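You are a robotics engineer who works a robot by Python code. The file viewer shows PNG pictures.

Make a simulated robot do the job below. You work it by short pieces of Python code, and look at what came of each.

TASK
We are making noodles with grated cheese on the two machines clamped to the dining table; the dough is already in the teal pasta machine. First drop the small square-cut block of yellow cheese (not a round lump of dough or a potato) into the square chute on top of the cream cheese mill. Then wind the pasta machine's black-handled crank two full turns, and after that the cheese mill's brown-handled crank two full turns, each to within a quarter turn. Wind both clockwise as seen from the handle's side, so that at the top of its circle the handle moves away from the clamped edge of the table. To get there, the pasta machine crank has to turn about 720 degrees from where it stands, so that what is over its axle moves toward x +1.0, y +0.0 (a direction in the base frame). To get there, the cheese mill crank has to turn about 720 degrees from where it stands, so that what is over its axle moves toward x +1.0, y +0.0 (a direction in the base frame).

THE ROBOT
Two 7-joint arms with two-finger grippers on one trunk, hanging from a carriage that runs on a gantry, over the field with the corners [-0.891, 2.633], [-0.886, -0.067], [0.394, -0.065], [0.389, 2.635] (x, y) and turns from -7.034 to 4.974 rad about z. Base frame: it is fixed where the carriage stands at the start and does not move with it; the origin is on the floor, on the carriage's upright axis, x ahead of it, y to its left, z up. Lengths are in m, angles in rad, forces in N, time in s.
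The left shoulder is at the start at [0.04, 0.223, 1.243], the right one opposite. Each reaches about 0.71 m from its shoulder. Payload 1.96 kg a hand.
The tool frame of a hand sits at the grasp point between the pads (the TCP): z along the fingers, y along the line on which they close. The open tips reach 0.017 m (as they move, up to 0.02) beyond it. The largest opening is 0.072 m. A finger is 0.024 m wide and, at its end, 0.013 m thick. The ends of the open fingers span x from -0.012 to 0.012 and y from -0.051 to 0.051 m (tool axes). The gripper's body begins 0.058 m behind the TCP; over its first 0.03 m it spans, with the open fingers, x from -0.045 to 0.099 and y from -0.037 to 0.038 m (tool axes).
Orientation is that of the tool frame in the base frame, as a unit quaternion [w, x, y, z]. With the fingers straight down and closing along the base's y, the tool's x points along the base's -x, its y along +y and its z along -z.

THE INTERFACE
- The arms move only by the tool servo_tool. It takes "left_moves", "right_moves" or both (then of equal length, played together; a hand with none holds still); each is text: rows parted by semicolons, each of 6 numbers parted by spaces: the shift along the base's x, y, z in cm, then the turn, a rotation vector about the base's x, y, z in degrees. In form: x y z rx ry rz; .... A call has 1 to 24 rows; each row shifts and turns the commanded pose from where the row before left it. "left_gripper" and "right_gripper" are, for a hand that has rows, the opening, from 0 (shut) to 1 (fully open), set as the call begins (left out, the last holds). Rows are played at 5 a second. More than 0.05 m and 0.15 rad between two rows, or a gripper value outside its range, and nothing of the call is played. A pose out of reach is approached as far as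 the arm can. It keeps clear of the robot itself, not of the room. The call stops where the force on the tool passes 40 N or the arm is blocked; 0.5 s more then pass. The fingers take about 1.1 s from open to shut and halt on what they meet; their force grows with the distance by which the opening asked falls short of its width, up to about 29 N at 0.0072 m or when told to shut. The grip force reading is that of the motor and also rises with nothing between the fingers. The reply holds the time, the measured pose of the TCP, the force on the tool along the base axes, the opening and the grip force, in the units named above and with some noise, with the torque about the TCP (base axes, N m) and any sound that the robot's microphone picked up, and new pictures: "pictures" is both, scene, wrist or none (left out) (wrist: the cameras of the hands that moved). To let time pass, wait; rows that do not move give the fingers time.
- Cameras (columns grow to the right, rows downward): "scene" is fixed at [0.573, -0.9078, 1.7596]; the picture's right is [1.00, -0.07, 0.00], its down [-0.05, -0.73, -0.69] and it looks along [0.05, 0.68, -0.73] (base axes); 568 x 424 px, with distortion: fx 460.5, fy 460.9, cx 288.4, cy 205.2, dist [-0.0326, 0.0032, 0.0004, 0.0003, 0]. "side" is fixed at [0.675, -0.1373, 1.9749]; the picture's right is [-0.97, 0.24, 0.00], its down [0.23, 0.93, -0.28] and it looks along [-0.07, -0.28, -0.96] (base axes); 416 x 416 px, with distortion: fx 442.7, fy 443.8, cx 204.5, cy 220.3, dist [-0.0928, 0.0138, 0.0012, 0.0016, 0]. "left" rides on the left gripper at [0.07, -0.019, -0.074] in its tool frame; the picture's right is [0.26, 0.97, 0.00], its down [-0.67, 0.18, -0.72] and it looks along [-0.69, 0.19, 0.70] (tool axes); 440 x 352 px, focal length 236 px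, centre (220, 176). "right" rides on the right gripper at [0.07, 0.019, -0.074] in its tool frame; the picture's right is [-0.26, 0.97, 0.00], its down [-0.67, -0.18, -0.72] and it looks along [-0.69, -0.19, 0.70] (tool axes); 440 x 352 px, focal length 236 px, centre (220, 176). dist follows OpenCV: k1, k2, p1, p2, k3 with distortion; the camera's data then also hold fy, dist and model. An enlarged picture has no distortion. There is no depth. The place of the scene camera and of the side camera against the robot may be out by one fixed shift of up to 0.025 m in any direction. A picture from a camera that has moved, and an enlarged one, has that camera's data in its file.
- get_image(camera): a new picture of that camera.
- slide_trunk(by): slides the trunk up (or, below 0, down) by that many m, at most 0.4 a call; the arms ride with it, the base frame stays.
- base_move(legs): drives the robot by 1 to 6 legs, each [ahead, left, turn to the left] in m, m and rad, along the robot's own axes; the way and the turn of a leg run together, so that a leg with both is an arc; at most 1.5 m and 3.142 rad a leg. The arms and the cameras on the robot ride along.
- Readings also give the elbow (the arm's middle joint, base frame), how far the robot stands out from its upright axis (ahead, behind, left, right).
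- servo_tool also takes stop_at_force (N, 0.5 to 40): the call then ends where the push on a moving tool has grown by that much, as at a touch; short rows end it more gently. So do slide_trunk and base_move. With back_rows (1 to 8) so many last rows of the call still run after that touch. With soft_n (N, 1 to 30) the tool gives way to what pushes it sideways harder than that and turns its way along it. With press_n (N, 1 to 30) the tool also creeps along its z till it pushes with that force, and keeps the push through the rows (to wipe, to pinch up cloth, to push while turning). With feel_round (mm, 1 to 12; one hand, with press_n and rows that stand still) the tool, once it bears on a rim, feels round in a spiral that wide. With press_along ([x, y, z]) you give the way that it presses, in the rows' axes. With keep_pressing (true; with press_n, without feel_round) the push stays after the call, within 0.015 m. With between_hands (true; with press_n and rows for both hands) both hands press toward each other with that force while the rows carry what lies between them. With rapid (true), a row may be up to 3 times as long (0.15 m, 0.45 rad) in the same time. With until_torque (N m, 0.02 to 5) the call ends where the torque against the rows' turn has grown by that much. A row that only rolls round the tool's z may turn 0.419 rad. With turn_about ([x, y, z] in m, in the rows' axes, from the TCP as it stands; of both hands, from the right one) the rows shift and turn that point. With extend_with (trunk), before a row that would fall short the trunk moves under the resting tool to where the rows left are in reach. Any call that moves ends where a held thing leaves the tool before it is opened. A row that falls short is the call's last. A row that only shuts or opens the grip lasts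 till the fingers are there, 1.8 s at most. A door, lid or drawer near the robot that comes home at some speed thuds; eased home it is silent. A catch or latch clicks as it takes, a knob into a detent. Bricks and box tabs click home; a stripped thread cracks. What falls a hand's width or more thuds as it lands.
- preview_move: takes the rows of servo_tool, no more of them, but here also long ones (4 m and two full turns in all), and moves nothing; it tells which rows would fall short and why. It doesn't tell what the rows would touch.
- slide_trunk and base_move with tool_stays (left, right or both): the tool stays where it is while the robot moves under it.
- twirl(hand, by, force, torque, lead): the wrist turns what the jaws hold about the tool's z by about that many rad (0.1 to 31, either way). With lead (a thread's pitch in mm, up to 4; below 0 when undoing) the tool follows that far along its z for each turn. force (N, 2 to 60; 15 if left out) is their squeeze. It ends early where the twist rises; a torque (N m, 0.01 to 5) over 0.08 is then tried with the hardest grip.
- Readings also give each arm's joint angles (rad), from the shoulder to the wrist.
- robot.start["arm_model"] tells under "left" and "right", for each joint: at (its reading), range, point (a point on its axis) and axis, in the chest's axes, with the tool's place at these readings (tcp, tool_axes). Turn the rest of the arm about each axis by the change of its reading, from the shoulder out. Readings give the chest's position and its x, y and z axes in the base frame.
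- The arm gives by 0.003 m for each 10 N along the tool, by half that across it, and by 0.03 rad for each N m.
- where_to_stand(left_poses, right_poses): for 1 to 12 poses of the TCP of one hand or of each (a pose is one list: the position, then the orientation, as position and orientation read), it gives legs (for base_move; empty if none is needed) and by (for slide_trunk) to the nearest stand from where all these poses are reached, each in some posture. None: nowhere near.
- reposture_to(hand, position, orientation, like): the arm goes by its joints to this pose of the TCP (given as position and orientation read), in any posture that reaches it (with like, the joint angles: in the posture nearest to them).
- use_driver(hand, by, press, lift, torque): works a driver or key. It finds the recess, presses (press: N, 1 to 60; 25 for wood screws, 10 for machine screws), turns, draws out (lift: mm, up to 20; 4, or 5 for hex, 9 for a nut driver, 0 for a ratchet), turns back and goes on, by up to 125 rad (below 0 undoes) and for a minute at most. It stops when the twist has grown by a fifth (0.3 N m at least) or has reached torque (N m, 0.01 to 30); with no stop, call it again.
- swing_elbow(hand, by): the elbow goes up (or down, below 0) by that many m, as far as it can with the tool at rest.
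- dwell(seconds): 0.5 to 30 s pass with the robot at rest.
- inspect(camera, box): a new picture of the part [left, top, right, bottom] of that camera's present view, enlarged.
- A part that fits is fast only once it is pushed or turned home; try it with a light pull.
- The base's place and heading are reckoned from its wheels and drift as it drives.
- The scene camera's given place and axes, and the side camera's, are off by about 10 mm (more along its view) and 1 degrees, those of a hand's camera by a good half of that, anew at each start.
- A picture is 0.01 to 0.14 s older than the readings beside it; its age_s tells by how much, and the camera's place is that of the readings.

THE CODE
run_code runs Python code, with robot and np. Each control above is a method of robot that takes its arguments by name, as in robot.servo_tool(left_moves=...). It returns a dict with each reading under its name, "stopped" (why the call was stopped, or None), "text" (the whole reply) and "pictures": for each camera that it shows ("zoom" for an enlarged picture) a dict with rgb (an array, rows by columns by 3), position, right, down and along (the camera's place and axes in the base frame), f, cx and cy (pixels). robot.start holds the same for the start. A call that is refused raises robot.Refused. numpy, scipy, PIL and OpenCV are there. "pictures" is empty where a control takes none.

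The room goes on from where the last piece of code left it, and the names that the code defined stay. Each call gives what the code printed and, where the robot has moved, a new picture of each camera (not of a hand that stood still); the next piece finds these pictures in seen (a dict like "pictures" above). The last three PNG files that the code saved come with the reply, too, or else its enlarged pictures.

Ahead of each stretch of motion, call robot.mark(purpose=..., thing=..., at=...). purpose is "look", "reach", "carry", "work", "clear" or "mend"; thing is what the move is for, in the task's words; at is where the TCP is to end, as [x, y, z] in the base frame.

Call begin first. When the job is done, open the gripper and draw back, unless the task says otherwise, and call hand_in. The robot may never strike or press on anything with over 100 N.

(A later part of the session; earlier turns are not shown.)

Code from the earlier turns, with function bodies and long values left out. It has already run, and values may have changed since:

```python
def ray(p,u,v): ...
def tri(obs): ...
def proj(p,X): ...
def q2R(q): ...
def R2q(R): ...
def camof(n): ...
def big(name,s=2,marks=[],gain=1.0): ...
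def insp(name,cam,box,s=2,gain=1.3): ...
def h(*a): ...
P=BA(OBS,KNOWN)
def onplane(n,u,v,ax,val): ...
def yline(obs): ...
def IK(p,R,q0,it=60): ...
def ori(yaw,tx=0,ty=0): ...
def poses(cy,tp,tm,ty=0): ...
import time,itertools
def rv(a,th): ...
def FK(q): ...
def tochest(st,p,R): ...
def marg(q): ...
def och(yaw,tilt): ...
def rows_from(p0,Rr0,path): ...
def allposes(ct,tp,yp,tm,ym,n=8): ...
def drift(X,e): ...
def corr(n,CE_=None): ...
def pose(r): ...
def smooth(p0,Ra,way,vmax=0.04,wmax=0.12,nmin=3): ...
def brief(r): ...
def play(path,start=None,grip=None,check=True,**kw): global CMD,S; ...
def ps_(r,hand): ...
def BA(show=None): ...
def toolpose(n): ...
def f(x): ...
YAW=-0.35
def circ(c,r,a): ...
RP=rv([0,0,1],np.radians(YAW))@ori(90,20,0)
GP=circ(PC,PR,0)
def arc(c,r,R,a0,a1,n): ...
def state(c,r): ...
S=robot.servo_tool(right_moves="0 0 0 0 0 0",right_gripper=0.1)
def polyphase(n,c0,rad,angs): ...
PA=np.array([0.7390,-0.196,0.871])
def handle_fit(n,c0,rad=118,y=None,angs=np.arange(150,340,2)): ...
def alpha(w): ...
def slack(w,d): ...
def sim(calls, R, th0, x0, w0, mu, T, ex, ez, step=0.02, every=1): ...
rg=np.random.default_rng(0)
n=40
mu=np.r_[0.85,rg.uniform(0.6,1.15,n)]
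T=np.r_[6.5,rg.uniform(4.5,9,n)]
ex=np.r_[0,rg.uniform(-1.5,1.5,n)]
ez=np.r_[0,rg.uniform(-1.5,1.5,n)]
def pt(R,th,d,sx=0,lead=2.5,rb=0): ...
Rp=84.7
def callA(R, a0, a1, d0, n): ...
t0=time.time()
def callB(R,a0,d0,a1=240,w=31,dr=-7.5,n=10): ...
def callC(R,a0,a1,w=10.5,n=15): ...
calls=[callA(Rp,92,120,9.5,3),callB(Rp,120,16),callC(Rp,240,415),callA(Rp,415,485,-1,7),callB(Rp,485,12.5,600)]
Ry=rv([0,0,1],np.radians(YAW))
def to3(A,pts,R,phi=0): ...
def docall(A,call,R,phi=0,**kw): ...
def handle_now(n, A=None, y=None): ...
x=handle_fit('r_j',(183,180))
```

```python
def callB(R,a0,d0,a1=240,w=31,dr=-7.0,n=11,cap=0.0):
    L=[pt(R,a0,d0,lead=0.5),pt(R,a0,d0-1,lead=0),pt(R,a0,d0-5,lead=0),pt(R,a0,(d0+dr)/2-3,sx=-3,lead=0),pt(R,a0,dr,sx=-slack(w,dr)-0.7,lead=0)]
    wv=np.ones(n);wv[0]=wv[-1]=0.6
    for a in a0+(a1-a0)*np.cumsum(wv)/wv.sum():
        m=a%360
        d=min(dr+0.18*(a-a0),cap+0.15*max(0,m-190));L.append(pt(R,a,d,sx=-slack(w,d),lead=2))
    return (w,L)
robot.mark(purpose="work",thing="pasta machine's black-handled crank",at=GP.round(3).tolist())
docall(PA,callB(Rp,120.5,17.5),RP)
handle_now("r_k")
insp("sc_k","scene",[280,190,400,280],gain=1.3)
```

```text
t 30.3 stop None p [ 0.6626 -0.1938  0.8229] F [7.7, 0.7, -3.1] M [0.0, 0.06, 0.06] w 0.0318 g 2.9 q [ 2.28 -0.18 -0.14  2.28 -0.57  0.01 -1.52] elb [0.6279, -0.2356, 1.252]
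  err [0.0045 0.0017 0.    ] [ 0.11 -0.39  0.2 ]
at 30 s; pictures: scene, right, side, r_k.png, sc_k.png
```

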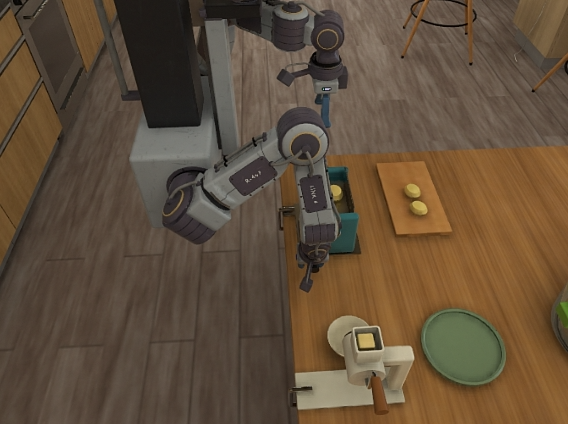

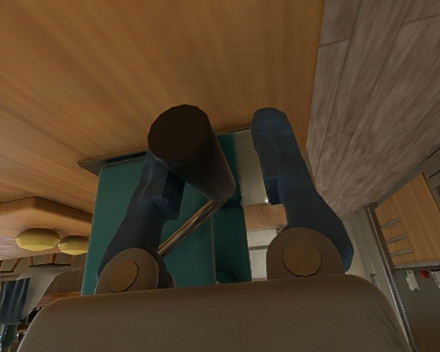

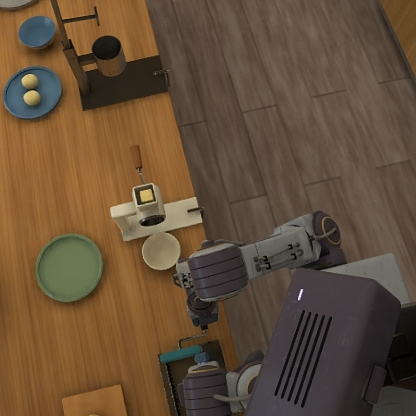

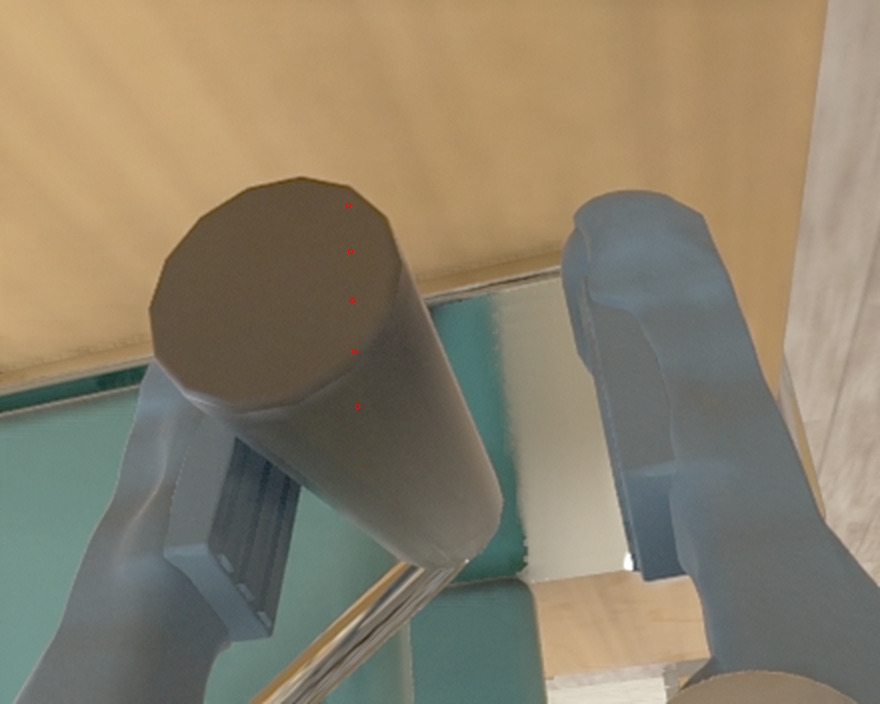

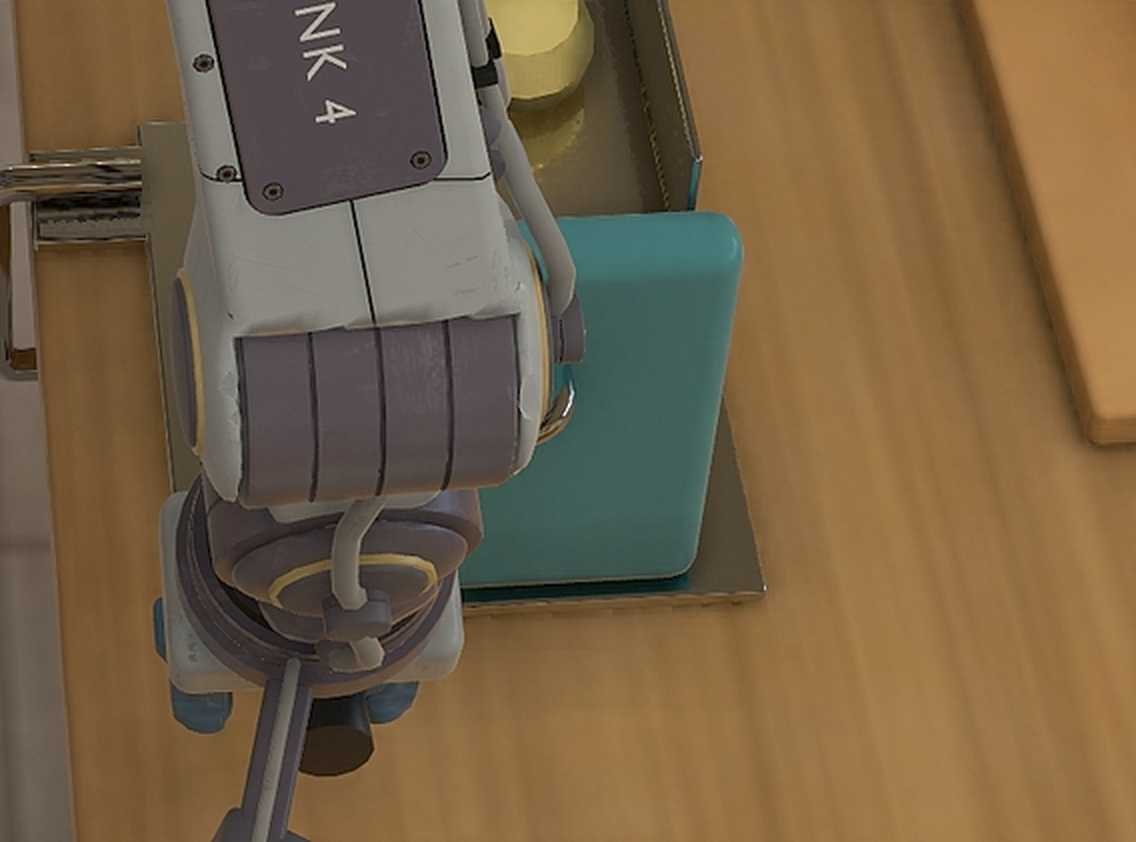

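```python
x=handle_fit('r_k',(138,147),rad=60);print('d',x[1]-pose(S)[0][2],'dx',x[0]-pose(S)[0][0])
def callC(R,a0,a1,d0,w=10.5,n=16,last=False):
    L=[pt(R,a0,d0+1,sx=-4,lead=0),pt(R,a0+1,d0+2,sx=-1,lead=0.5)]
    wv=np.ones(n);wv[0]=wv[-1]=0.6
    for a in a0+(a1-a0)*np.cumsum(wv)/wv.sum():
        m=(a-200)%360+200
        L.append(pt(R,a,np.interp(m,[235,260,305,360,420],[d0+2,d0+3,0,-1.5,-2]),lead=2.8,rb=np.interp(m,[370,420],[0,2.0])+0.5))
    return (w,L)
_=sim([callC(Rp,234,415,-2)],Rp,234,(-76,-48),31,mu,T,ex,ez)
```

```text
r_k cost 17.5 [0.6701 0.8198 0.0114] phase 15.8 crank -126.6
d -0.0030884791661872635 dx 0.007479950210394826
10.5 th  234.0  234.5  236.3 | d   -2.5   -0.5    2.7 | F    3.8    6.9    7.9 | w   19.0   19.0   19.1 | z  -50.1  -48.6  -47.3
10.5 th  234.0  234.5  236.4 | d   -2.2   -0.2    3.2 | F    6.4    9.5   11.0 | w   13.0   14.5   15.3 | z  -50.4  -48.9  -47.5
10.5 th  239.4  241.4  243.8 | d   -1.6    0.7    4.3 | F    6.9    9.4   13.5 | w   12.4   14.1   15.0 | z  -43.0  -41.3  -40.0
10.5 th  252.7  254.7  257.2 | d    0.9    3.1    6.8 | F    6.6    9.5   14.5 | w   11.2   13.0   14.0 | z  -27.3  -25.5  -24.3
10.5 th  264.4  267.9  269.9 | d    0.7    4.9    7.9 | F    6.9    9.1   14.5 | w   11.0   12.1   14.1 | z  -10.0   -8.1   -6.7
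10.5 th  275.3  280.2  283.2 | d   -1.2    5.3   10.0 | F    7.5    9.2   14.4 | w   11.0   12.0   14.9 | z    7.8    9.7   11.4
10.5 th  286.2  291.7  296.2 | d   -3.1    4.8   12.1 | F    7.2   10.9   19.5 | w   11.1   12.2   15.7 | z   24.4   26.6   28.5
10.5 th  297.3  302.3  308.5 | d   -5.1    2.9   14.0 | F    8.0   11.4   28.0 | w   11.4   13.1   16.4 | z   38.7   42.4   44.6
10.5 th  308.7  313.1  315.8 | d   -7.0    1.1    5.8 | F    8.6   11.4   29.5 | w   11.7   13.9   17.1 | z   54.3   56.8   59.9
10.5 th  322.1  324.5  326.5 | d   -5.4    0.1    4.0 | F    9.0   11.1   22.4 | w   12.6   14.3   16.6 | z   66.1   68.9   72.2
10.5 th  334.0  336.3  337.9 | d   -2.9   -0.1    2.2 | F    9.4   11.3   20.1 | w   13.4   14.4   15.6 | z   75.6   77.7   80.1
10.5 th  346.3  348.2  349.6 | d   -1.8   -0.2    1.3 | F    9.9   11.6   16.8 | w   13.8   14.5   15.1 | z   81.6   83.1   84.6
10.5 th  358.2  362.0  363.0 | d   -1.9   -0.6    1.2 | F    9.9   11.7   15.5 | w   13.9   14.6   15.2 | z   83.5   85.2   86.5
10.5 th  370.8  373.8  374.8 | d   -2.1   -0.5    0.9 | F    4.7    5.4   14.9 | w   14.0   14.6   15.3 | z   81.6   82.9   84.1
10.5 th  382.1  385.5  386.5 | d   -2.9   -1.1    1.1 | F    4.9    5.8   15.1 | w   13.9   14.8   15.5 | z   76.4   77.5   79.4
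10.5 th  393.7  395.4  398.1 | d   -3.3   -0.4    1.4 | F    6.5   13.6   17.6 | w   13.7   14.5   15.7 | z   68.1   69.4   71.1
10.5 th  405.0  406.7  408.1 | d   -2.4    0.3    2.1 | F   12.0   14.8   18.8 | w   13.4   14.2   15.4 | z   56.4   57.8   59.6
10.5 th  411.6  413.3  414.7 | d   -1.2    0.8    2.9 | F   12.8   16.0   19.8 | w   13.1   14.0   14.9 | z   48.2   49.8   51.5
at 30 s; pictures: none, as the robot has not moved
```

```python
CMD=(CMD[0]+[0.0015,0.0017,0.001],CMD[1]);PA=np.array([0.7390,-0.1943,0.871])
robot.mark(purpose="work",thing="pasta machine's black-handled crank",at=GP.round(3).tolist())
docall(PA,callC(Rp,233.5,415,-2.5),RP)
handle_now("r_l")
```

```text
t 34.3 stop None p [ 0.8051 -0.195   0.9184] F [-9.7, 3.6, 1.9] M [0.0, 0.03, 0.08] w 0.012 g 5.9 q [ 2.37 -0.04 -0.07  1.68 -0.53 -0.63 -1.26] elb [0.6171, -0.27, 1.2703]
  err [-0.0068 -0.0003 -0.0022] [0.03 0.2  0.14]
at 34 s; pictures: scene, right, side, r_l.png
```

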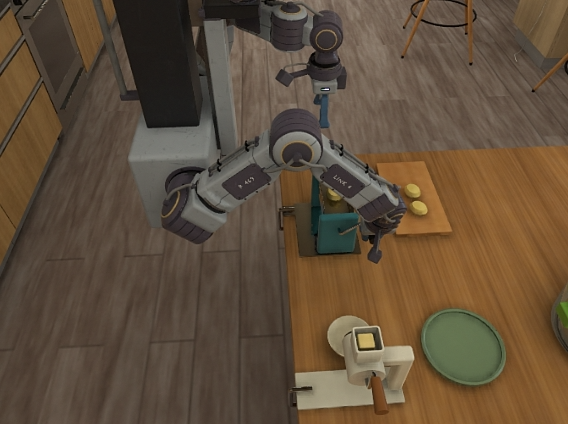

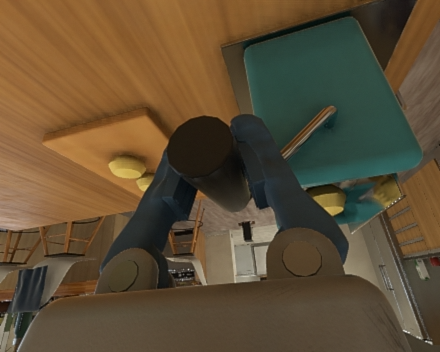

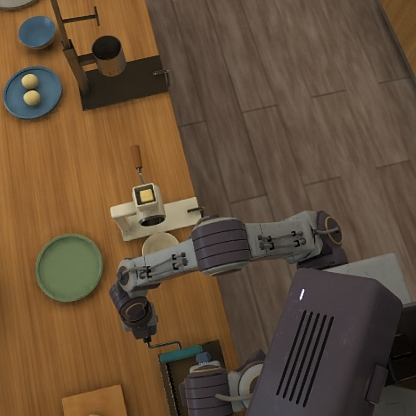

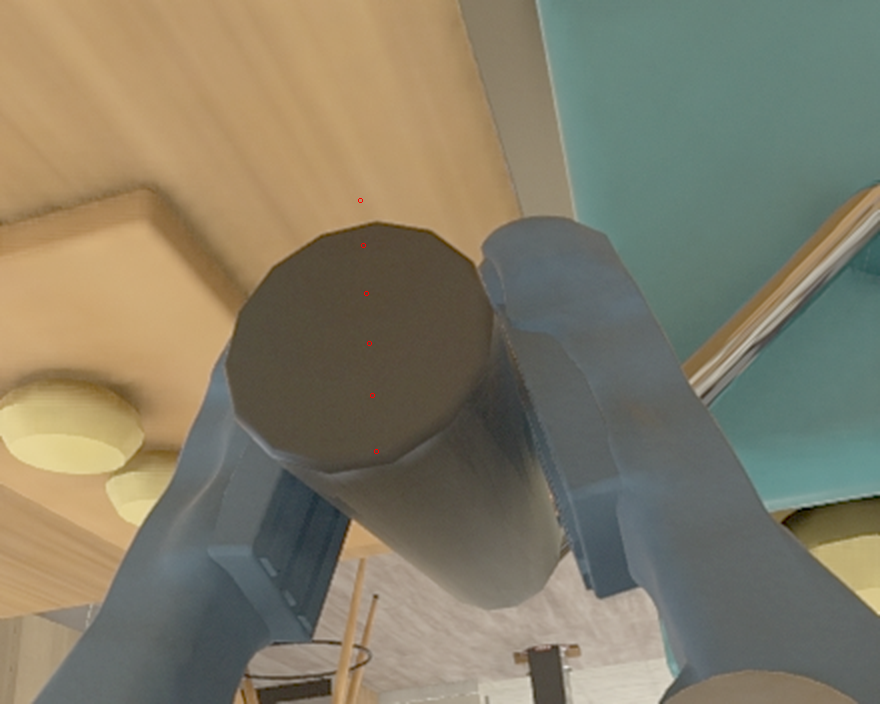

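```python
x=handle_fit('r_l',(180,173),rad=63);print('d',x[1]-pose(S)[0][2],'dx',x[0]-pose(S)[0][0])
CMD=(CMD[0]-[0.0015,0.0012,0.001],CMD[1]);PA=np.array([0.7390,-0.1955,0.871])
def callA(R,a0,a1,d0,n):
    wv=np.ones(n);wv[0]=wv[-1]=0.6
    return (0,[pt(R,a,d0+0.185*(a-a0),lead=3.5) for a in a0+(a1-a0)*np.cumsum(wv)/wv.sum()])
robot.mark(purpose="work",thing="pasta machine's black-handled crank",at=GP.round(3).tolist())
docall(PA,callA(Rp,412,480,3.5,7),RP)
handle_now("r_m")
```

```text
r_l cost 16.2 [0.8064 0.9228 0.0116] phase 14.1 crank 52.5
d 0.004366242868225623 dx 0.0013436507395174768
t 36.1 stop None p [ 0.8135 -0.1948  0.8132] F [-1.2, 3.6, 8.8] M [0.05, 0.06, 0.03] w 0.0027 g 26.6 q [ 2.04 -0.05 -0.08  1.54 -0.5  -0.44 -1.34] elb [0.6606, -0.2673, 1.1966]
  err [0.0029 0.0011 0.0037] [ 0.11 -0.25  0.39]
at 36 s; pictures: scene, right, side, r_m.png
```

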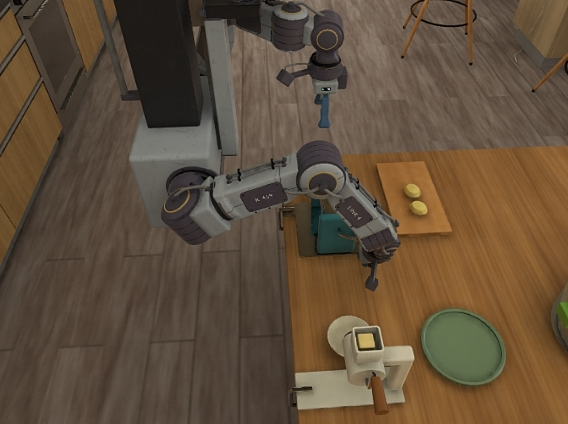

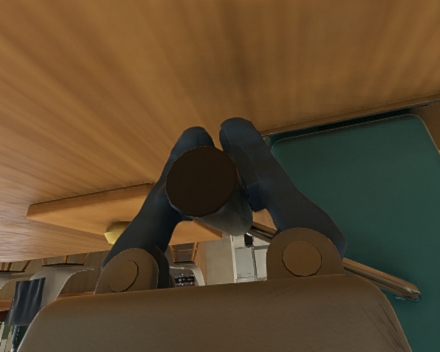

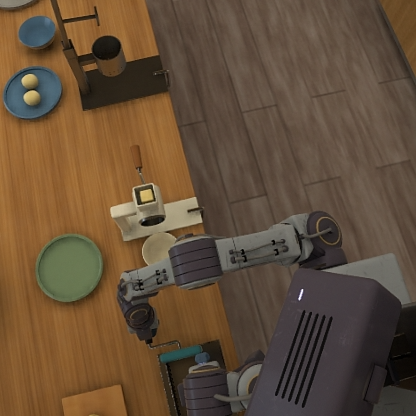

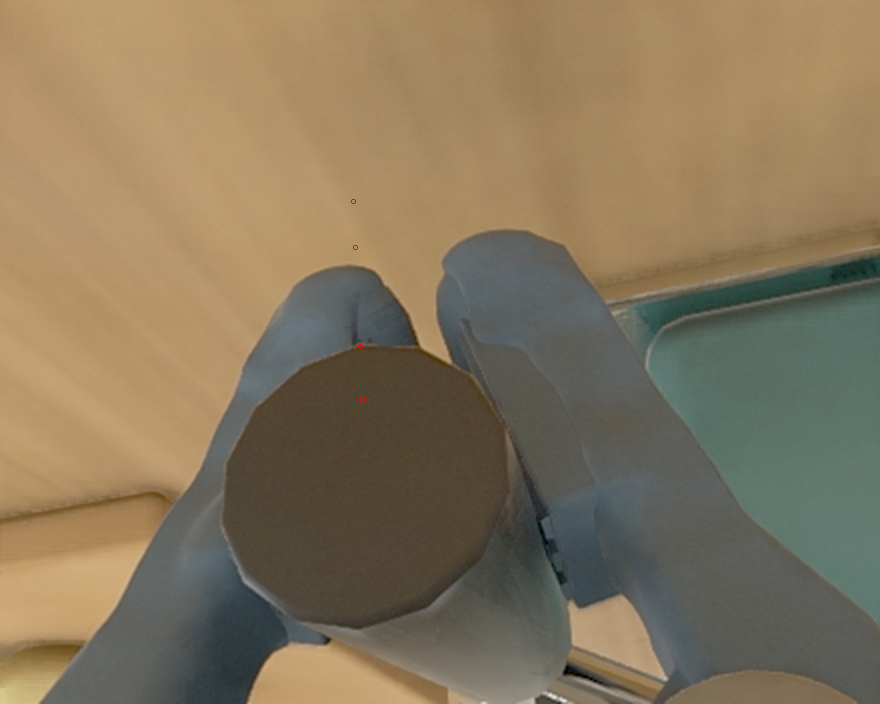

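```python
x=handle_fit('r_m',(183,243),rad=70);print('d',x[1]-pose(S)[0][2],'dx',x[0]-pose(S)[0][0])
robot.mark(purpose="work",thing="pasta machine's black-handled crank",at=GP.round(3).tolist())
docall(PA,callB(Rp,478.7,16.5,a1=600),RP)
handle_now("r_n")
x=handle_fit('r_n',(138,147),rad=60);print('d',x[1]-pose(S)[0][2],'dx',x[0]-pose(S)[0][0])
```

```text
r_m cost 14.9 [0.8141 0.8299 0.0115] phase 3.1 crank 118.7
d 0.016677118853517303 dx 0.0005689979214102969
t 39.7 stop None p [ 0.663  -0.1959  0.8211] F [5.2, 0.4, -2.4] M [0.05, 0.05, 0.05] w 0.0315 g 2.7 q [ 2.28 -0.13 -0.1   2.28 -0.51  0.01 -1.54] elb [0.6275, -0.247, 1.2483]
  err [ 0.0049 -0.0009 -0.0018] [-0.13 -0.44  0.03]
r_n cost 13.2 [0.6689 0.8208 0.0115] phase 16.1 crank -125.6
d -0.0002501429081376294 dx 0.005918077986174386
at 40 s; pictures: scene, right, side, r_n.png
```

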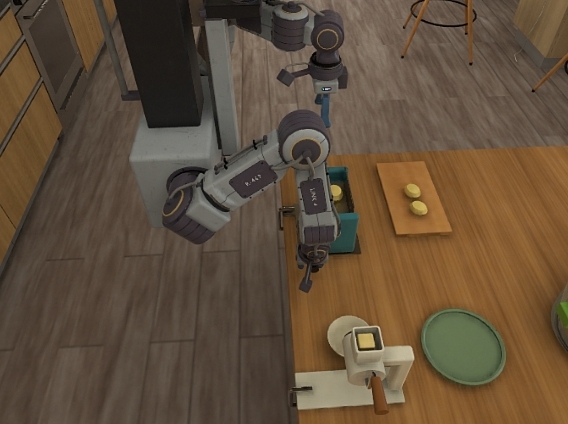

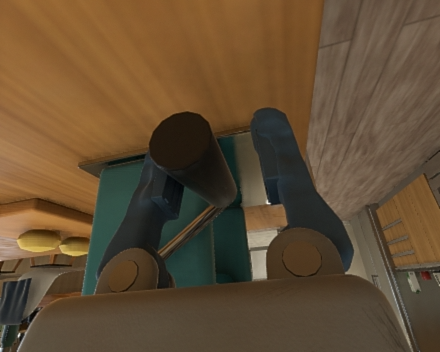

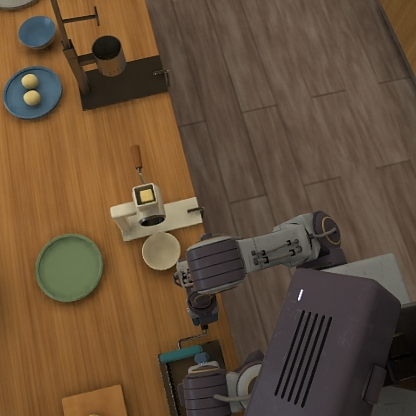

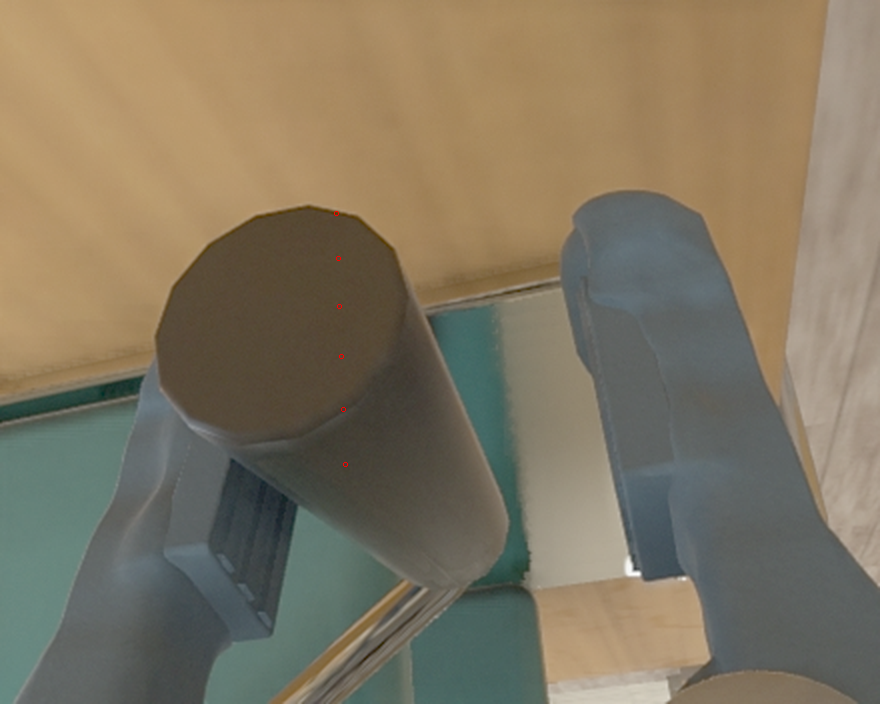

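```python
robot.mark(purpose="work",thing="pasta machine's black-handled crank",at=GP.round(3).tolist())
docall(PA,callC(Rp,594.4,723,-0.5,n=11),RP)
handle_now("r_o")
x=handle_fit('r_o',(178,152),rad=61);print('d',x[1]-pose(S)[0][2],'dx',x[0]-pose(S)[0][0])
```

```text
t 42.7 stop None p [ 0.7412 -0.1943  0.9567] F [-8.5, 1.3, -4.7] M [-0.03, 0.17, 0.09] w 0.014 g 13.8 q [ 2.64 -0.08 -0.09  2.01 -0.55 -0.59 -1.3 ] elb [0.5657, -0.2586, 1.318]
  err [-0.0051  0.0012 -0.0008] [-0.29  0.49  0.35]
r_o cost 17.4 [0.7428 0.9536 0.0115] phase 14.5 crank 2.7
d -0.0031214957838209267 dx 0.0016318748052851495
at 43 s; pictures: scene, right, side, r_o.png
```

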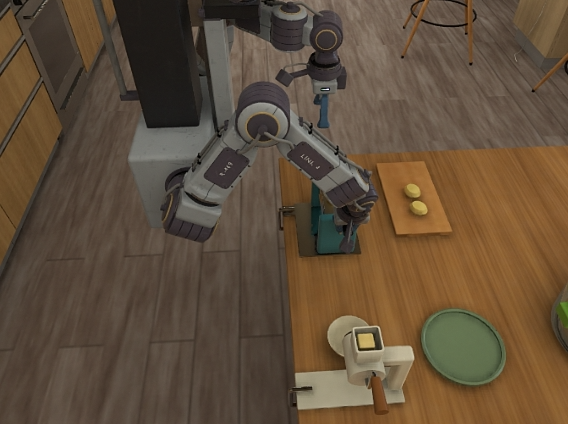

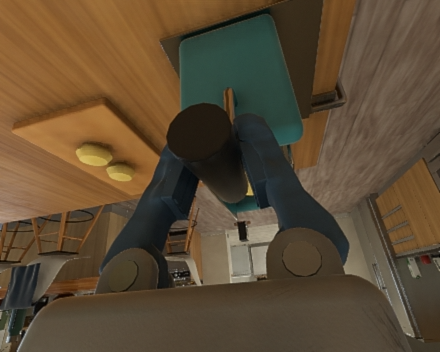

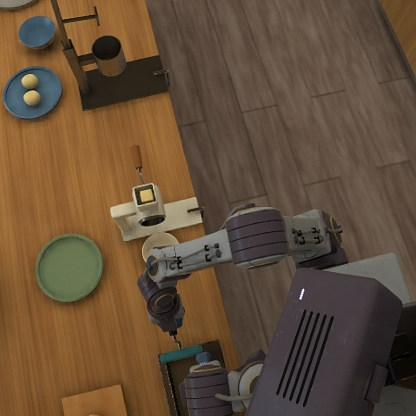

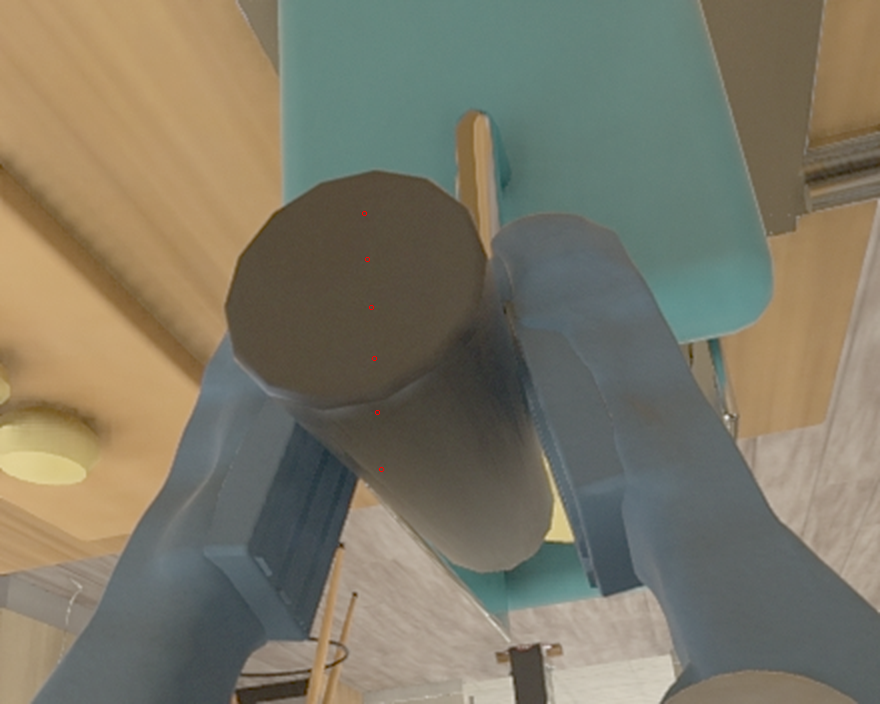

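```python
Rm=74.7;PHI=30;MA=np.array([0.7336,-0.599,0.905]);RM=Ry@ori(90,20,-PHI)
def callBC(R,a0,d0,a1,w=12,dr=5.5,n=21,lead=3.0):
    L=[pt(R,a0,d0,lead=1.5),pt(R,a0,d0-1,lead=0.5),pt(R,a0,dr,sx=-1,lead=0)]
    wv=np.ones(n);wv[0]=wv[-1]=0.6
    for a in a0+(a1-a0)*np.cumsum(wv)/wv.sum():
        m=(a-100)%360+100;m0=(a0-100)%360+100
        d=np.interp(m,[m0,165,190,250,305,360,420],[dr,dr+0.17*(165-m0),dr+5,7,1,-1.5,-3])
        L.append(pt(R,a,d,sx=-slack(w,d) if m<250 else 0,lead=lead,rb=np.interp(m,[370,420],[0,2.0])+0.5))
    return (w,L)
Tm=np.r_[7,rg.uniform(4,11,n)]
def callA0(R,a1,n=10):
    wv=np.ones(n);wv[0]=wv[-1]=0.6
    return (0,[pt(R,a,-5+0.185*max(0,a-40),lead=3.5) for a in 30+(a1-30)*np.cumsum(wv)/wv.sum()])
_=sim([(0,[pt(Rm,30,-5,lead=0)]),callA0(Rm,127),callBC(Rm,125,13,418)],Rm,30,pt(Rm,30,-5,lead=0),19,mu,Tm,ex,ez)
GM=to3(MA,[pt(Rm,30,-5,lead=0)],RM,PHI)[0][0];print(GM)
p0=pose(S)[0]
way=[(p0-0.045*RP[:,2],RP),(np.array([0.73,-0.30,1.04]),ori(90,20,-7)),(np.array([0.69,-0.55,1.04]),ori(90,20,-27)),(GM-0.045*RM[:,2],RM),(GM,RM)]
pathM=smooth(p0,RP,way,vmax=0.032);print(len(pathM))
print(robot.preview_move(right_moves=rows_from(*pose(S),pathM))['text'])
print(robot.preview_move(right_moves=rows_from(*pose(S),way+to3(MA,[pt(Rm,a,d,lead=3) for a,d in zip(range(75,751,45),[3,13,14,10,7,1,-1,-2]*2)],RM,PHI)))['text'])
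for p,R in pathM: print(p,'tips',(p+R@[0.012,0.04,0.02]).round(3),(p+R@[0.012,-0.04,0.02]).round(3),'cam',(p+R@[0.099,0.035,-0.058]).round(3),(p+R@[0.099,0.0,-0.058]).round(3))
```

```text
0 th   29.1   30.0   30.7 | d   -6.5   -4.8   -3.2 | F    0.6    0.6    4.3 | w   15.1   16.0   16.8 | z   68.0   69.5   70.9
0 th   34.1   35.8   37.4 | d   -5.7   -4.2   -2.6 | F    9.7   12.4   18.6 | w   14.8   15.6   16.4 | z   62.7   64.8   66.5
0 th   44.5   46.0   47.4 | d   -3.9   -2.3   -0.7 | F    9.7   12.6   18.9 | w   13.7   14.6   15.5 | z   52.4   54.2   56.2
0 th   55.0   56.4   57.6 | d   -1.9   -0.3    1.3 | F    9.4   12.3   18.6 | w   12.5   13.5   14.4 | z   39.9   41.7   43.9
0 th   65.6   66.9   68.0 | d    0.0    1.7    3.4 | F    9.2   12.3   18.6 | w   11.1   12.2   13.3 | z   26.0   27.7   30.1
0 th   76.3   77.4   78.4 | d    2.0    3.7    5.4 | F    8.9   11.9   18.3 | w    9.6   10.8   12.0 | z   11.0   12.6   15.2
0 th   86.8   87.9   88.7 | d    4.0    5.7    7.4 | F    8.9   11.5   17.8 | w    7.8    9.3   10.6 | z   -4.6   -3.0   -0.2
0 th   97.2   98.4   99.1 | d    5.9    7.7    9.4 | F    8.8   11.2   17.2 | w    5.9    7.6    9.1 | z  -20.2  -18.7  -15.8
0 th  107.7  109.0  109.6 | d    7.9    9.7   11.4 | F    8.2   11.1   16.7 | w    3.8    5.6    7.4 | z  -35.7  -34.0  -31.1
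0 th  118.1  119.6  120.2 | d    9.9   11.7   13.5 | F    7.7   11.3   16.3 | w    1.3    3.5    5.4 | z  -50.4  -48.6  -45.6
0 th  124.4  125.9  126.7 | d   11.1   12.9   14.7 | F    7.5   11.3   16.1 | w    0.0    2.0    4.2 | z  -58.8  -56.8  -53.8
12 th  124.7  126.1  126.7 | d   11.5   13.1   15.3 | F    7.4   11.2   15.9 | w   11.9   12.0   12.1 | z  -58.5  -57.1  -55.7
12 th  124.7  126.1  126.7 | d    9.7   11.3   13.5 | F    0.0    0.0    4.4 | w   12.0   12.0   12.3 | z  -56.7  -55.3  -53.9
12 th  124.7  126.1  126.7 | d    4.7    5.5    7.5 | F    0.1    3.6    8.3 | w   12.0   12.3   12.7 | z  -51.3  -49.4  -48.1
12 th  127.0  132.5  135.5 | d    6.9    9.7   14.9 | F    4.4    7.2   12.7 | w   12.2   12.4   12.7 | z  -61.8  -60.2  -58.3
12 th  141.8  147.2  150.2 | d    9.4   12.2   17.2 | F    5.6    8.5   17.4 | w   12.3   12.6   13.1 | z  -76.8  -74.9  -73.3
12 th  156.9  161.9  164.8 | d   12.0   14.6   19.6 | F    5.4   10.1   22.8 | w   12.3   12.6   13.3 | z  -88.4  -85.7  -83.6
12 th  172.5  176.1  178.5 | d   13.0   16.0   20.1 | F   10.3   17.3   28.4 | w   12.5   12.8   13.3 | z  -94.2  -90.5  -87.6
12 th  189.4  191.8  193.8 | d   10.6   12.9   15.9 | F    9.0   15.7   29.9 | w   12.4   12.6   13.0 | z  -89.0  -86.0  -83.6
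12 th  204.6  206.8  208.7 | d    8.9   11.1   13.7 | F    6.3   10.7   21.0 | w   12.3   12.5   12.8 | z  -80.2  -77.8  -75.6
12 th  219.0  221.4  223.4 | d    7.5    9.6   12.1 | F    5.1    8.7   15.4 | w   12.3   12.5   12.8 | z  -67.8  -65.6  -63.5
12 th  232.8  235.7  238.2 | d    5.3    8.1   10.8 | F    4.6    7.9   13.1 | w   12.3   12.5   12.9 | z  -52.2  -50.1  -48.0
12 th  245.6  249.6  253.0 | d    2.3    6.1    9.2 | F    5.3    8.0   12.7 | w   12.3   12.5   13.7 | z  -34.2  -32.2  -30.4
12 th  259.3  262.7  268.0 | d   -0.2    3.1    8.5 | F    6.2    9.0   13.7 | w   12.4   13.4   14.8 | z  -14.5  -12.5  -10.7
12 th  273.2  276.4  283.4 | d   -2.7    0.7    8.3 | F    7.8    9.7   15.1 | w   12.6   14.4   15.8 | z    5.6    7.7    9.8
12 th  287.3  290.2  300.4 | d   -5.2   -1.8   11.1 | F    8.3   11.2   18.0 | w   13.0   15.5   16.8 | z   25.3   27.6   29.9
12 th  301.7  304.2  310.8 | d   -7.7   -4.2    4.5 | F    9.7   14.4   23.6 | w   12.9   16.4   17.7 | z   43.6   46.1   48.2
12 th  316.5  319.3  324.0 | d   -9.5   -4.6    1.9 | F    9.8   19.5   29.7 | w   13.9   16.6   18.3 | z   57.8   61.3   64.1
12 th  332.4  336.2  338.5 | d   -8.6   -1.6    0.1 | F    7.9   16.3   34.0 | w   14.7   15.4   18.0 | z   68.6   69.9   75.1
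12 th  349.5  351.0  353.4 | d   -3.4   -1.3    0.8 | F    8.5   11.1   28.4 | w   14.4   15.3   16.1 | z   73.3   75.1   77.2
12 th  364.6  365.9  368.9 | d   -2.7   -0.8    0.5 | F    8.2   10.8   15.7 | w   14.5   15.1   15.8 | z   73.6   75.1   77.0
12 th  378.6  381.5  383.1 | d   -3.3   -1.5   -0.0 | F    4.2   11.2   16.1 | w   14.7   15.3   16.1 | z   69.7   71.0   73.0
12 th  392.9  394.3  397.7 | d   -4.3   -1.6    0.1 | F    6.4   12.5   17.0 | w   14.7   15.4   16.5 | z   61.6   63.3   65.1
12 th  406.7  408.2  410.0 | d   -3.5   -1.1    0.7 | F   11.8   14.6   19.3 | w   14.4   15.2   16.2 | z   49.3   50.9   52.9
12 th  414.8  416.4  418.0 | d   -3.1   -0.6    1.6 | F   12.5   15.6   20.3 | w   14.1   15.0   16.0 | z   40.4   42.0   44.3
[ 0.7311 -0.599   0.984 ]
19
every row is in reach
every row is in reach
[ 0.7412 -0.1965  0.9677] tips [ 0.701 -0.201  0.945] [ 0.781 -0.201  0.945] cam [ 0.706 -0.309  0.988] [ 0.741 -0.309  0.988]
[ 0.7412 -0.2032  0.9878] tips [ 0.701 -0.207  0.965] [ 0.781 -0.208  0.965] cam [ 0.705 -0.316  1.008] [ 0.74  -0.316  1.008]
[ 0.7406 -0.2187  1.0082] tips [ 0.701 -0.223  0.985] [ 0.781 -0.223  0.986] cam [ 0.705 -0.331  1.028] [ 0.74  -0.332  1.029]
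[ 0.7377 -0.2446  1.0249] tips [ 0.699 -0.249  1.   ] [ 0.779 -0.249  1.004] cam [ 0.701 -0.357  1.044] [ 0.736 -0.358  1.045]
[ 0.7334 -0.2758  1.0366] tips [ 0.696 -0.28   1.01 ] [ 0.775 -0.28   1.018] cam [ 0.696 -0.389  1.054] [ 0.731 -0.389  1.057]
[ 0.7292 -0.3057  1.04  ] tips [ 0.693 -0.31   1.012] [ 0.772 -0.31   1.023] cam [ 0.692 -0.419  1.056] [ 0.727 -0.419  1.06 ]
[ 0.7244 -0.3347  1.04  ] tips [ 0.689 -0.339  1.011] [ 0.768 -0.339  1.024] cam [ 0.686 -0.448  1.054] [ 0.721 -0.448  1.06 ]
[ 0.7186 -0.3644  1.04  ] tips [ 0.684 -0.369  1.009] [ 0.763 -0.369  1.026] cam [ 0.68  -0.477  1.053] [ 0.714 -0.477  1.06 ]
[ 0.7123 -0.3945  1.04  ] tips [ 0.679 -0.399  1.008] [ 0.757 -0.399  1.028] cam [ 0.673 -0.507  1.051] [ 0.707 -0.507  1.06 ]
[ 0.7059 -0.425   1.04  ] tips [ 0.674 -0.429  1.006] [ 0.751 -0.429  1.03 ] cam [ 0.666 -0.538  1.049] [ 0.7   -0.538  1.06 ]
[ 0.7001 -0.4554  1.04  ] tips [ 0.67  -0.46   1.005] [ 0.745 -0.46   1.032] cam [ 0.66  -0.568  1.048] [ 0.693 -0.568  1.059]
[ 0.6951 -0.4857  1.04  ] tips [ 0.666 -0.49   1.004] [ 0.741 -0.49   1.034] cam [ 0.655 -0.599  1.046] [ 0.687 -0.599  1.059]
[ 0.6916 -0.5155  1.04  ] tips [ 0.665 -0.52   1.003] [ 0.737 -0.52   1.035] cam [ 0.651 -0.628  1.045] [ 0.683 -0.628  1.059]
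[ 0.69   -0.5446  1.04  ] tips [ 0.664 -0.549  1.002] [ 0.736 -0.549  1.037] cam [ 0.65  -0.657  1.043] [ 0.681 -0.657  1.058]
[ 0.6936 -0.5778  1.0369] tips [ 0.669 -0.582  0.998] [ 0.74  -0.582  1.036] cam [ 0.653 -0.691  1.039] [ 0.684 -0.691  1.055]
[ 0.704  -0.6088  1.027 ] tips [ 0.68  -0.613  0.987] [ 0.75  -0.613  1.027] cam [ 0.663 -0.721  1.028] [ 0.693 -0.722  1.045]
[ 0.7159 -0.6131  1.0118] tips [ 0.693 -0.617  0.972] [ 0.762 -0.618  1.012] cam [ 0.675 -0.726  1.012] [ 0.705 -0.726  1.03 ]
[ 0.7257 -0.606   0.9942] tips [ 0.702 -0.61   0.954] [ 0.772 -0.611  0.994] cam [ 0.684 -0.719  0.995] [ 0.715 -0.719  1.012]
[ 0.7311 -0.599   0.984 ] tips [ 0.708 -0.603  0.944] [ 0.777 -0.604  0.984] cam [ 0.69  -0.712  0.984] [ 0.72  -0.712  1.002]
at 43 s; pictures: scene, side
```

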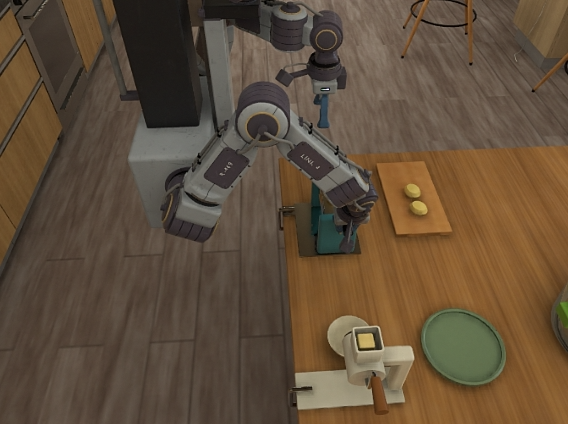

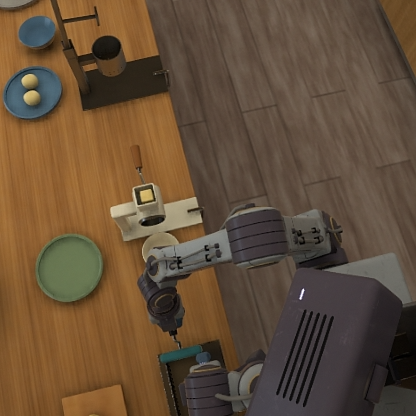

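```python
p0=pose(S)[0]
robot.mark(purpose="clear",thing="pasta machine's black-handled crank",at=p0.round(3).tolist())
play([(p0+[0.001,-0.0005,0],RP)]*2,start=CMD,grip=0.7,check=False)
p0=CMD[0]
way=[(p0-0.045*RP[:,2],RP),(np.array([0.73,-0.30,1.045]),ori(90,20,-7)),(np.array([0.69,-0.56,1.045]),ori(90,20,-27)),(GM-0.045*RM[:,2],RM),(GM,RM)]
robot.mark(purpose="reach",thing="cheese mill's brown-handled crank",at=GM.round(3).tolist())
if S['right_gripper_width']>0.03: play(smooth(p0,RP,way,vmax=0.03),start=CMD)
insp("sc_p","scene",[280,155,400,265],gain=1.2)
insp("sd_p","side",[90,120,220,250],gain=1.2)
handle_now("r_p",y=P['mh_end'][1])
```

```text
t 43.5 stop None p [ 0.7414 -0.1946  0.9569] F [-0.3, 0.0, -0.1] M [-0.02, 0.01, 0.01] w 0.051 g 0.0 q [ 2.65 -0.07 -0.09  2.03 -0.55 -0.57 -1.3 ] elb [0.5638, -0.2634, 1.3191]
  err [-0.0008  0.0002  0.0002] [ 0.2  -0.08 -0.16]
t 48.0 stop None p [ 0.7329 -0.5986  0.9839] F [-0.5, -1.0, -0.3] M [0.02, 0.0, 0.0] w 0.051 g 0.2 q [ 2.62  0.83 -0.92  1.2  -1.05 -0.83 -1.96] elb [0.5118, -0.4837, 1.2308]
  err [ 0.0018  0.0004 -0.0001] [-0.18 -0.25  0.04]
at 48 s; pictures: scene, right, side, sc_p.png, sd_p.png, r_p.png
```

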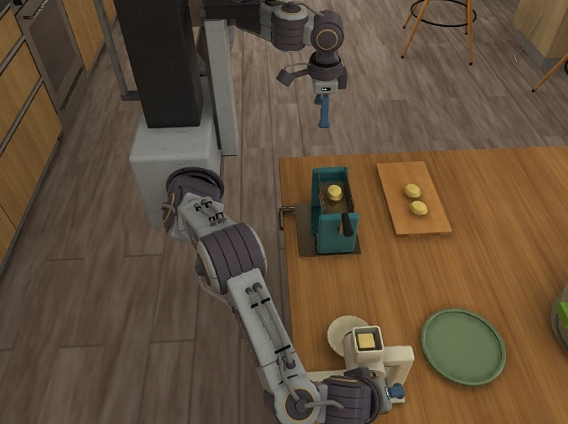

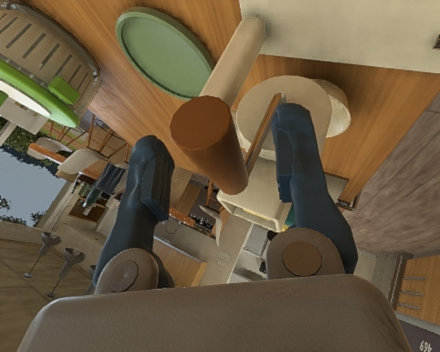

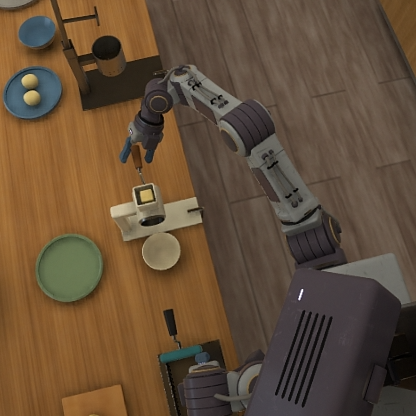

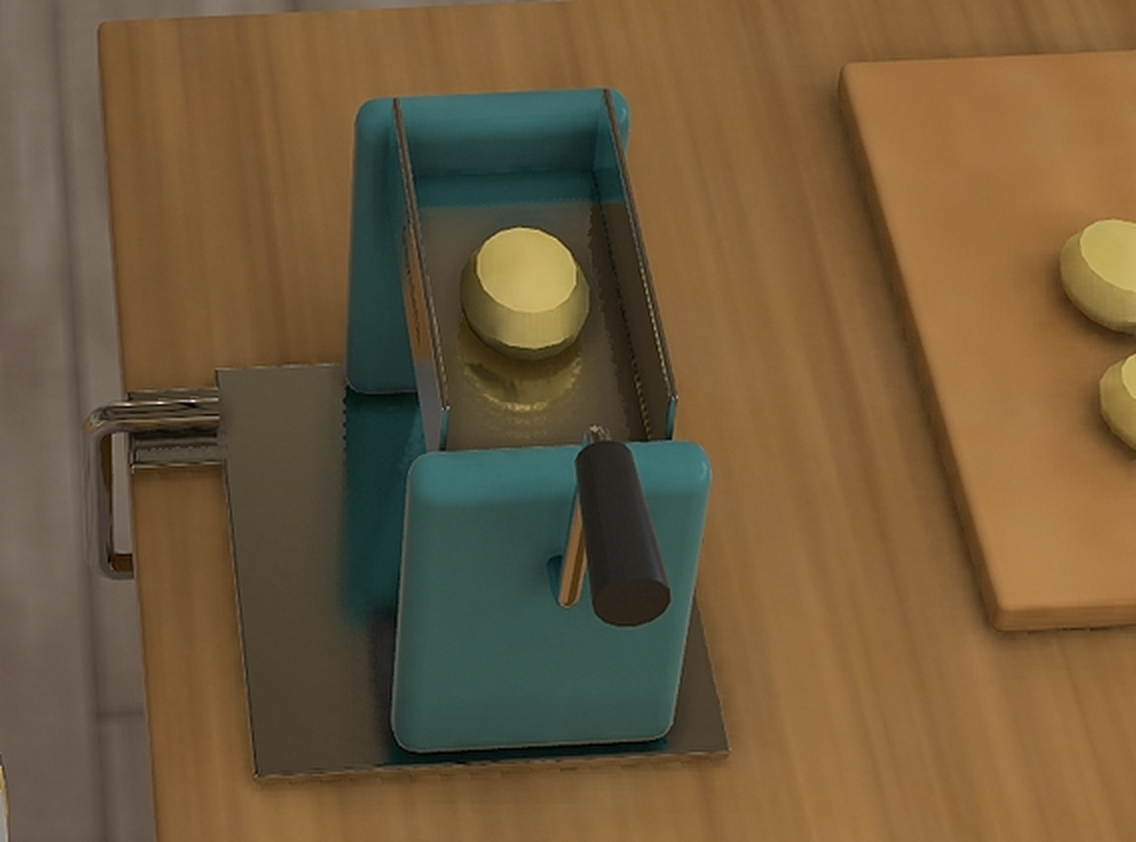

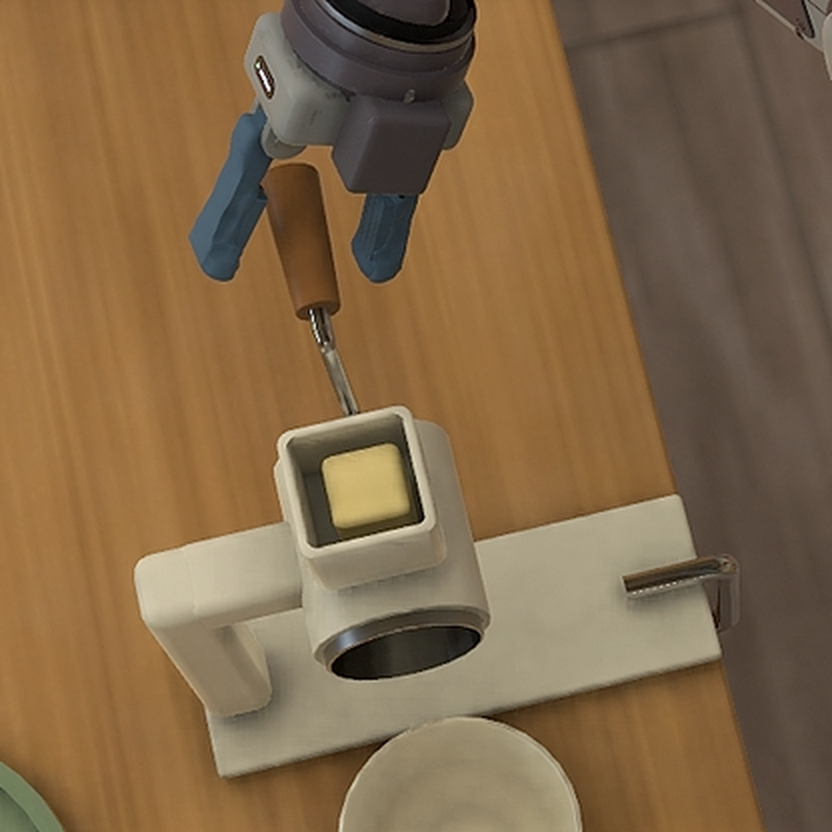

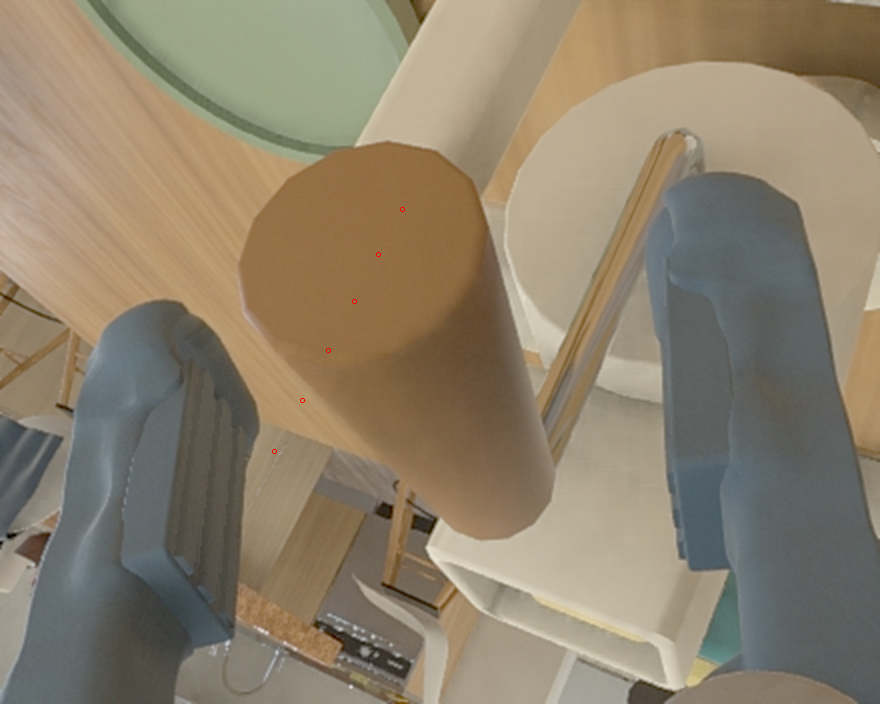

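```python
def mill_state(n,c0,rad):
    x=handle_fit(n,c0,rad=rad,y=P['mh_end'][1],angs=np.arange(180,340,2));t=pose(S)[0]
    v=rv([0,1,0],np.radians(PHI))@np.array([x[0]-t[0],0,x[1]-t[2]]);th=np.degrees(np.arctan2(x[0]-MA[0],x[1]-MA[2]))
    print('mill theta',round(th,1),'psi',round(th+PHI,1),'r',np.hypot(x[0]-MA[0],x[1]-MA[2]).round(4),'dx,d',(v[[0,2]]*1000).round(1))
mill_state('r_p',(182,126),60)
robot.mark(purpose="reach",thing="cheese mill's brown-handled crank",at=GM.round(3).tolist())
S=robot.servo_tool(right_moves="0 0 0 0 0 0",right_gripper=0.0);brief(S)
robot.mark(purpose="work",thing="cheese mill's brown-handled crank",at=GM.round(3).tolist())
if 0.012<S['right_gripper_width']<0.024: docall(MA,callA0(Rm,127),RM,PHI)
handle_now("r_q",y=P['mh_end'][1])
```

```text
r_p cost 17.2 [0.7356 0.9784 0.0111] phase 13.8 crank -1.8
mill theta 1.5 psi 31.5 r 0.0734 dx,d [-0.4 -6.1]
t 49.1 stop None p [ 0.7327 -0.5986  0.9838] F [0.2, 0.4, 0.2] M [0.02, -0.02, 0.01] w 0.0184 g 28.6 q [ 2.62  0.83 -0.92  1.2  -1.05 -0.83 -1.96] elb [0.5118, -0.4837, 1.2308]
t 51.6 stop None p [ 0.8161 -0.5986  0.8855] F [2.1, 4.7, 5.2] M [0.05, 0.2, 0.08] w 0.0062 g 28.9 q [ 1.92  1.   -0.11  0.73 -0.77 -0.92 -2.02] elb [0.5523, -0.4998, 1.1241]
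  err [0.0032 0.0009 0.0027] [0.12 0.07 0.18]
at 52 s; pictures: scene, right, side, r_q.png
```

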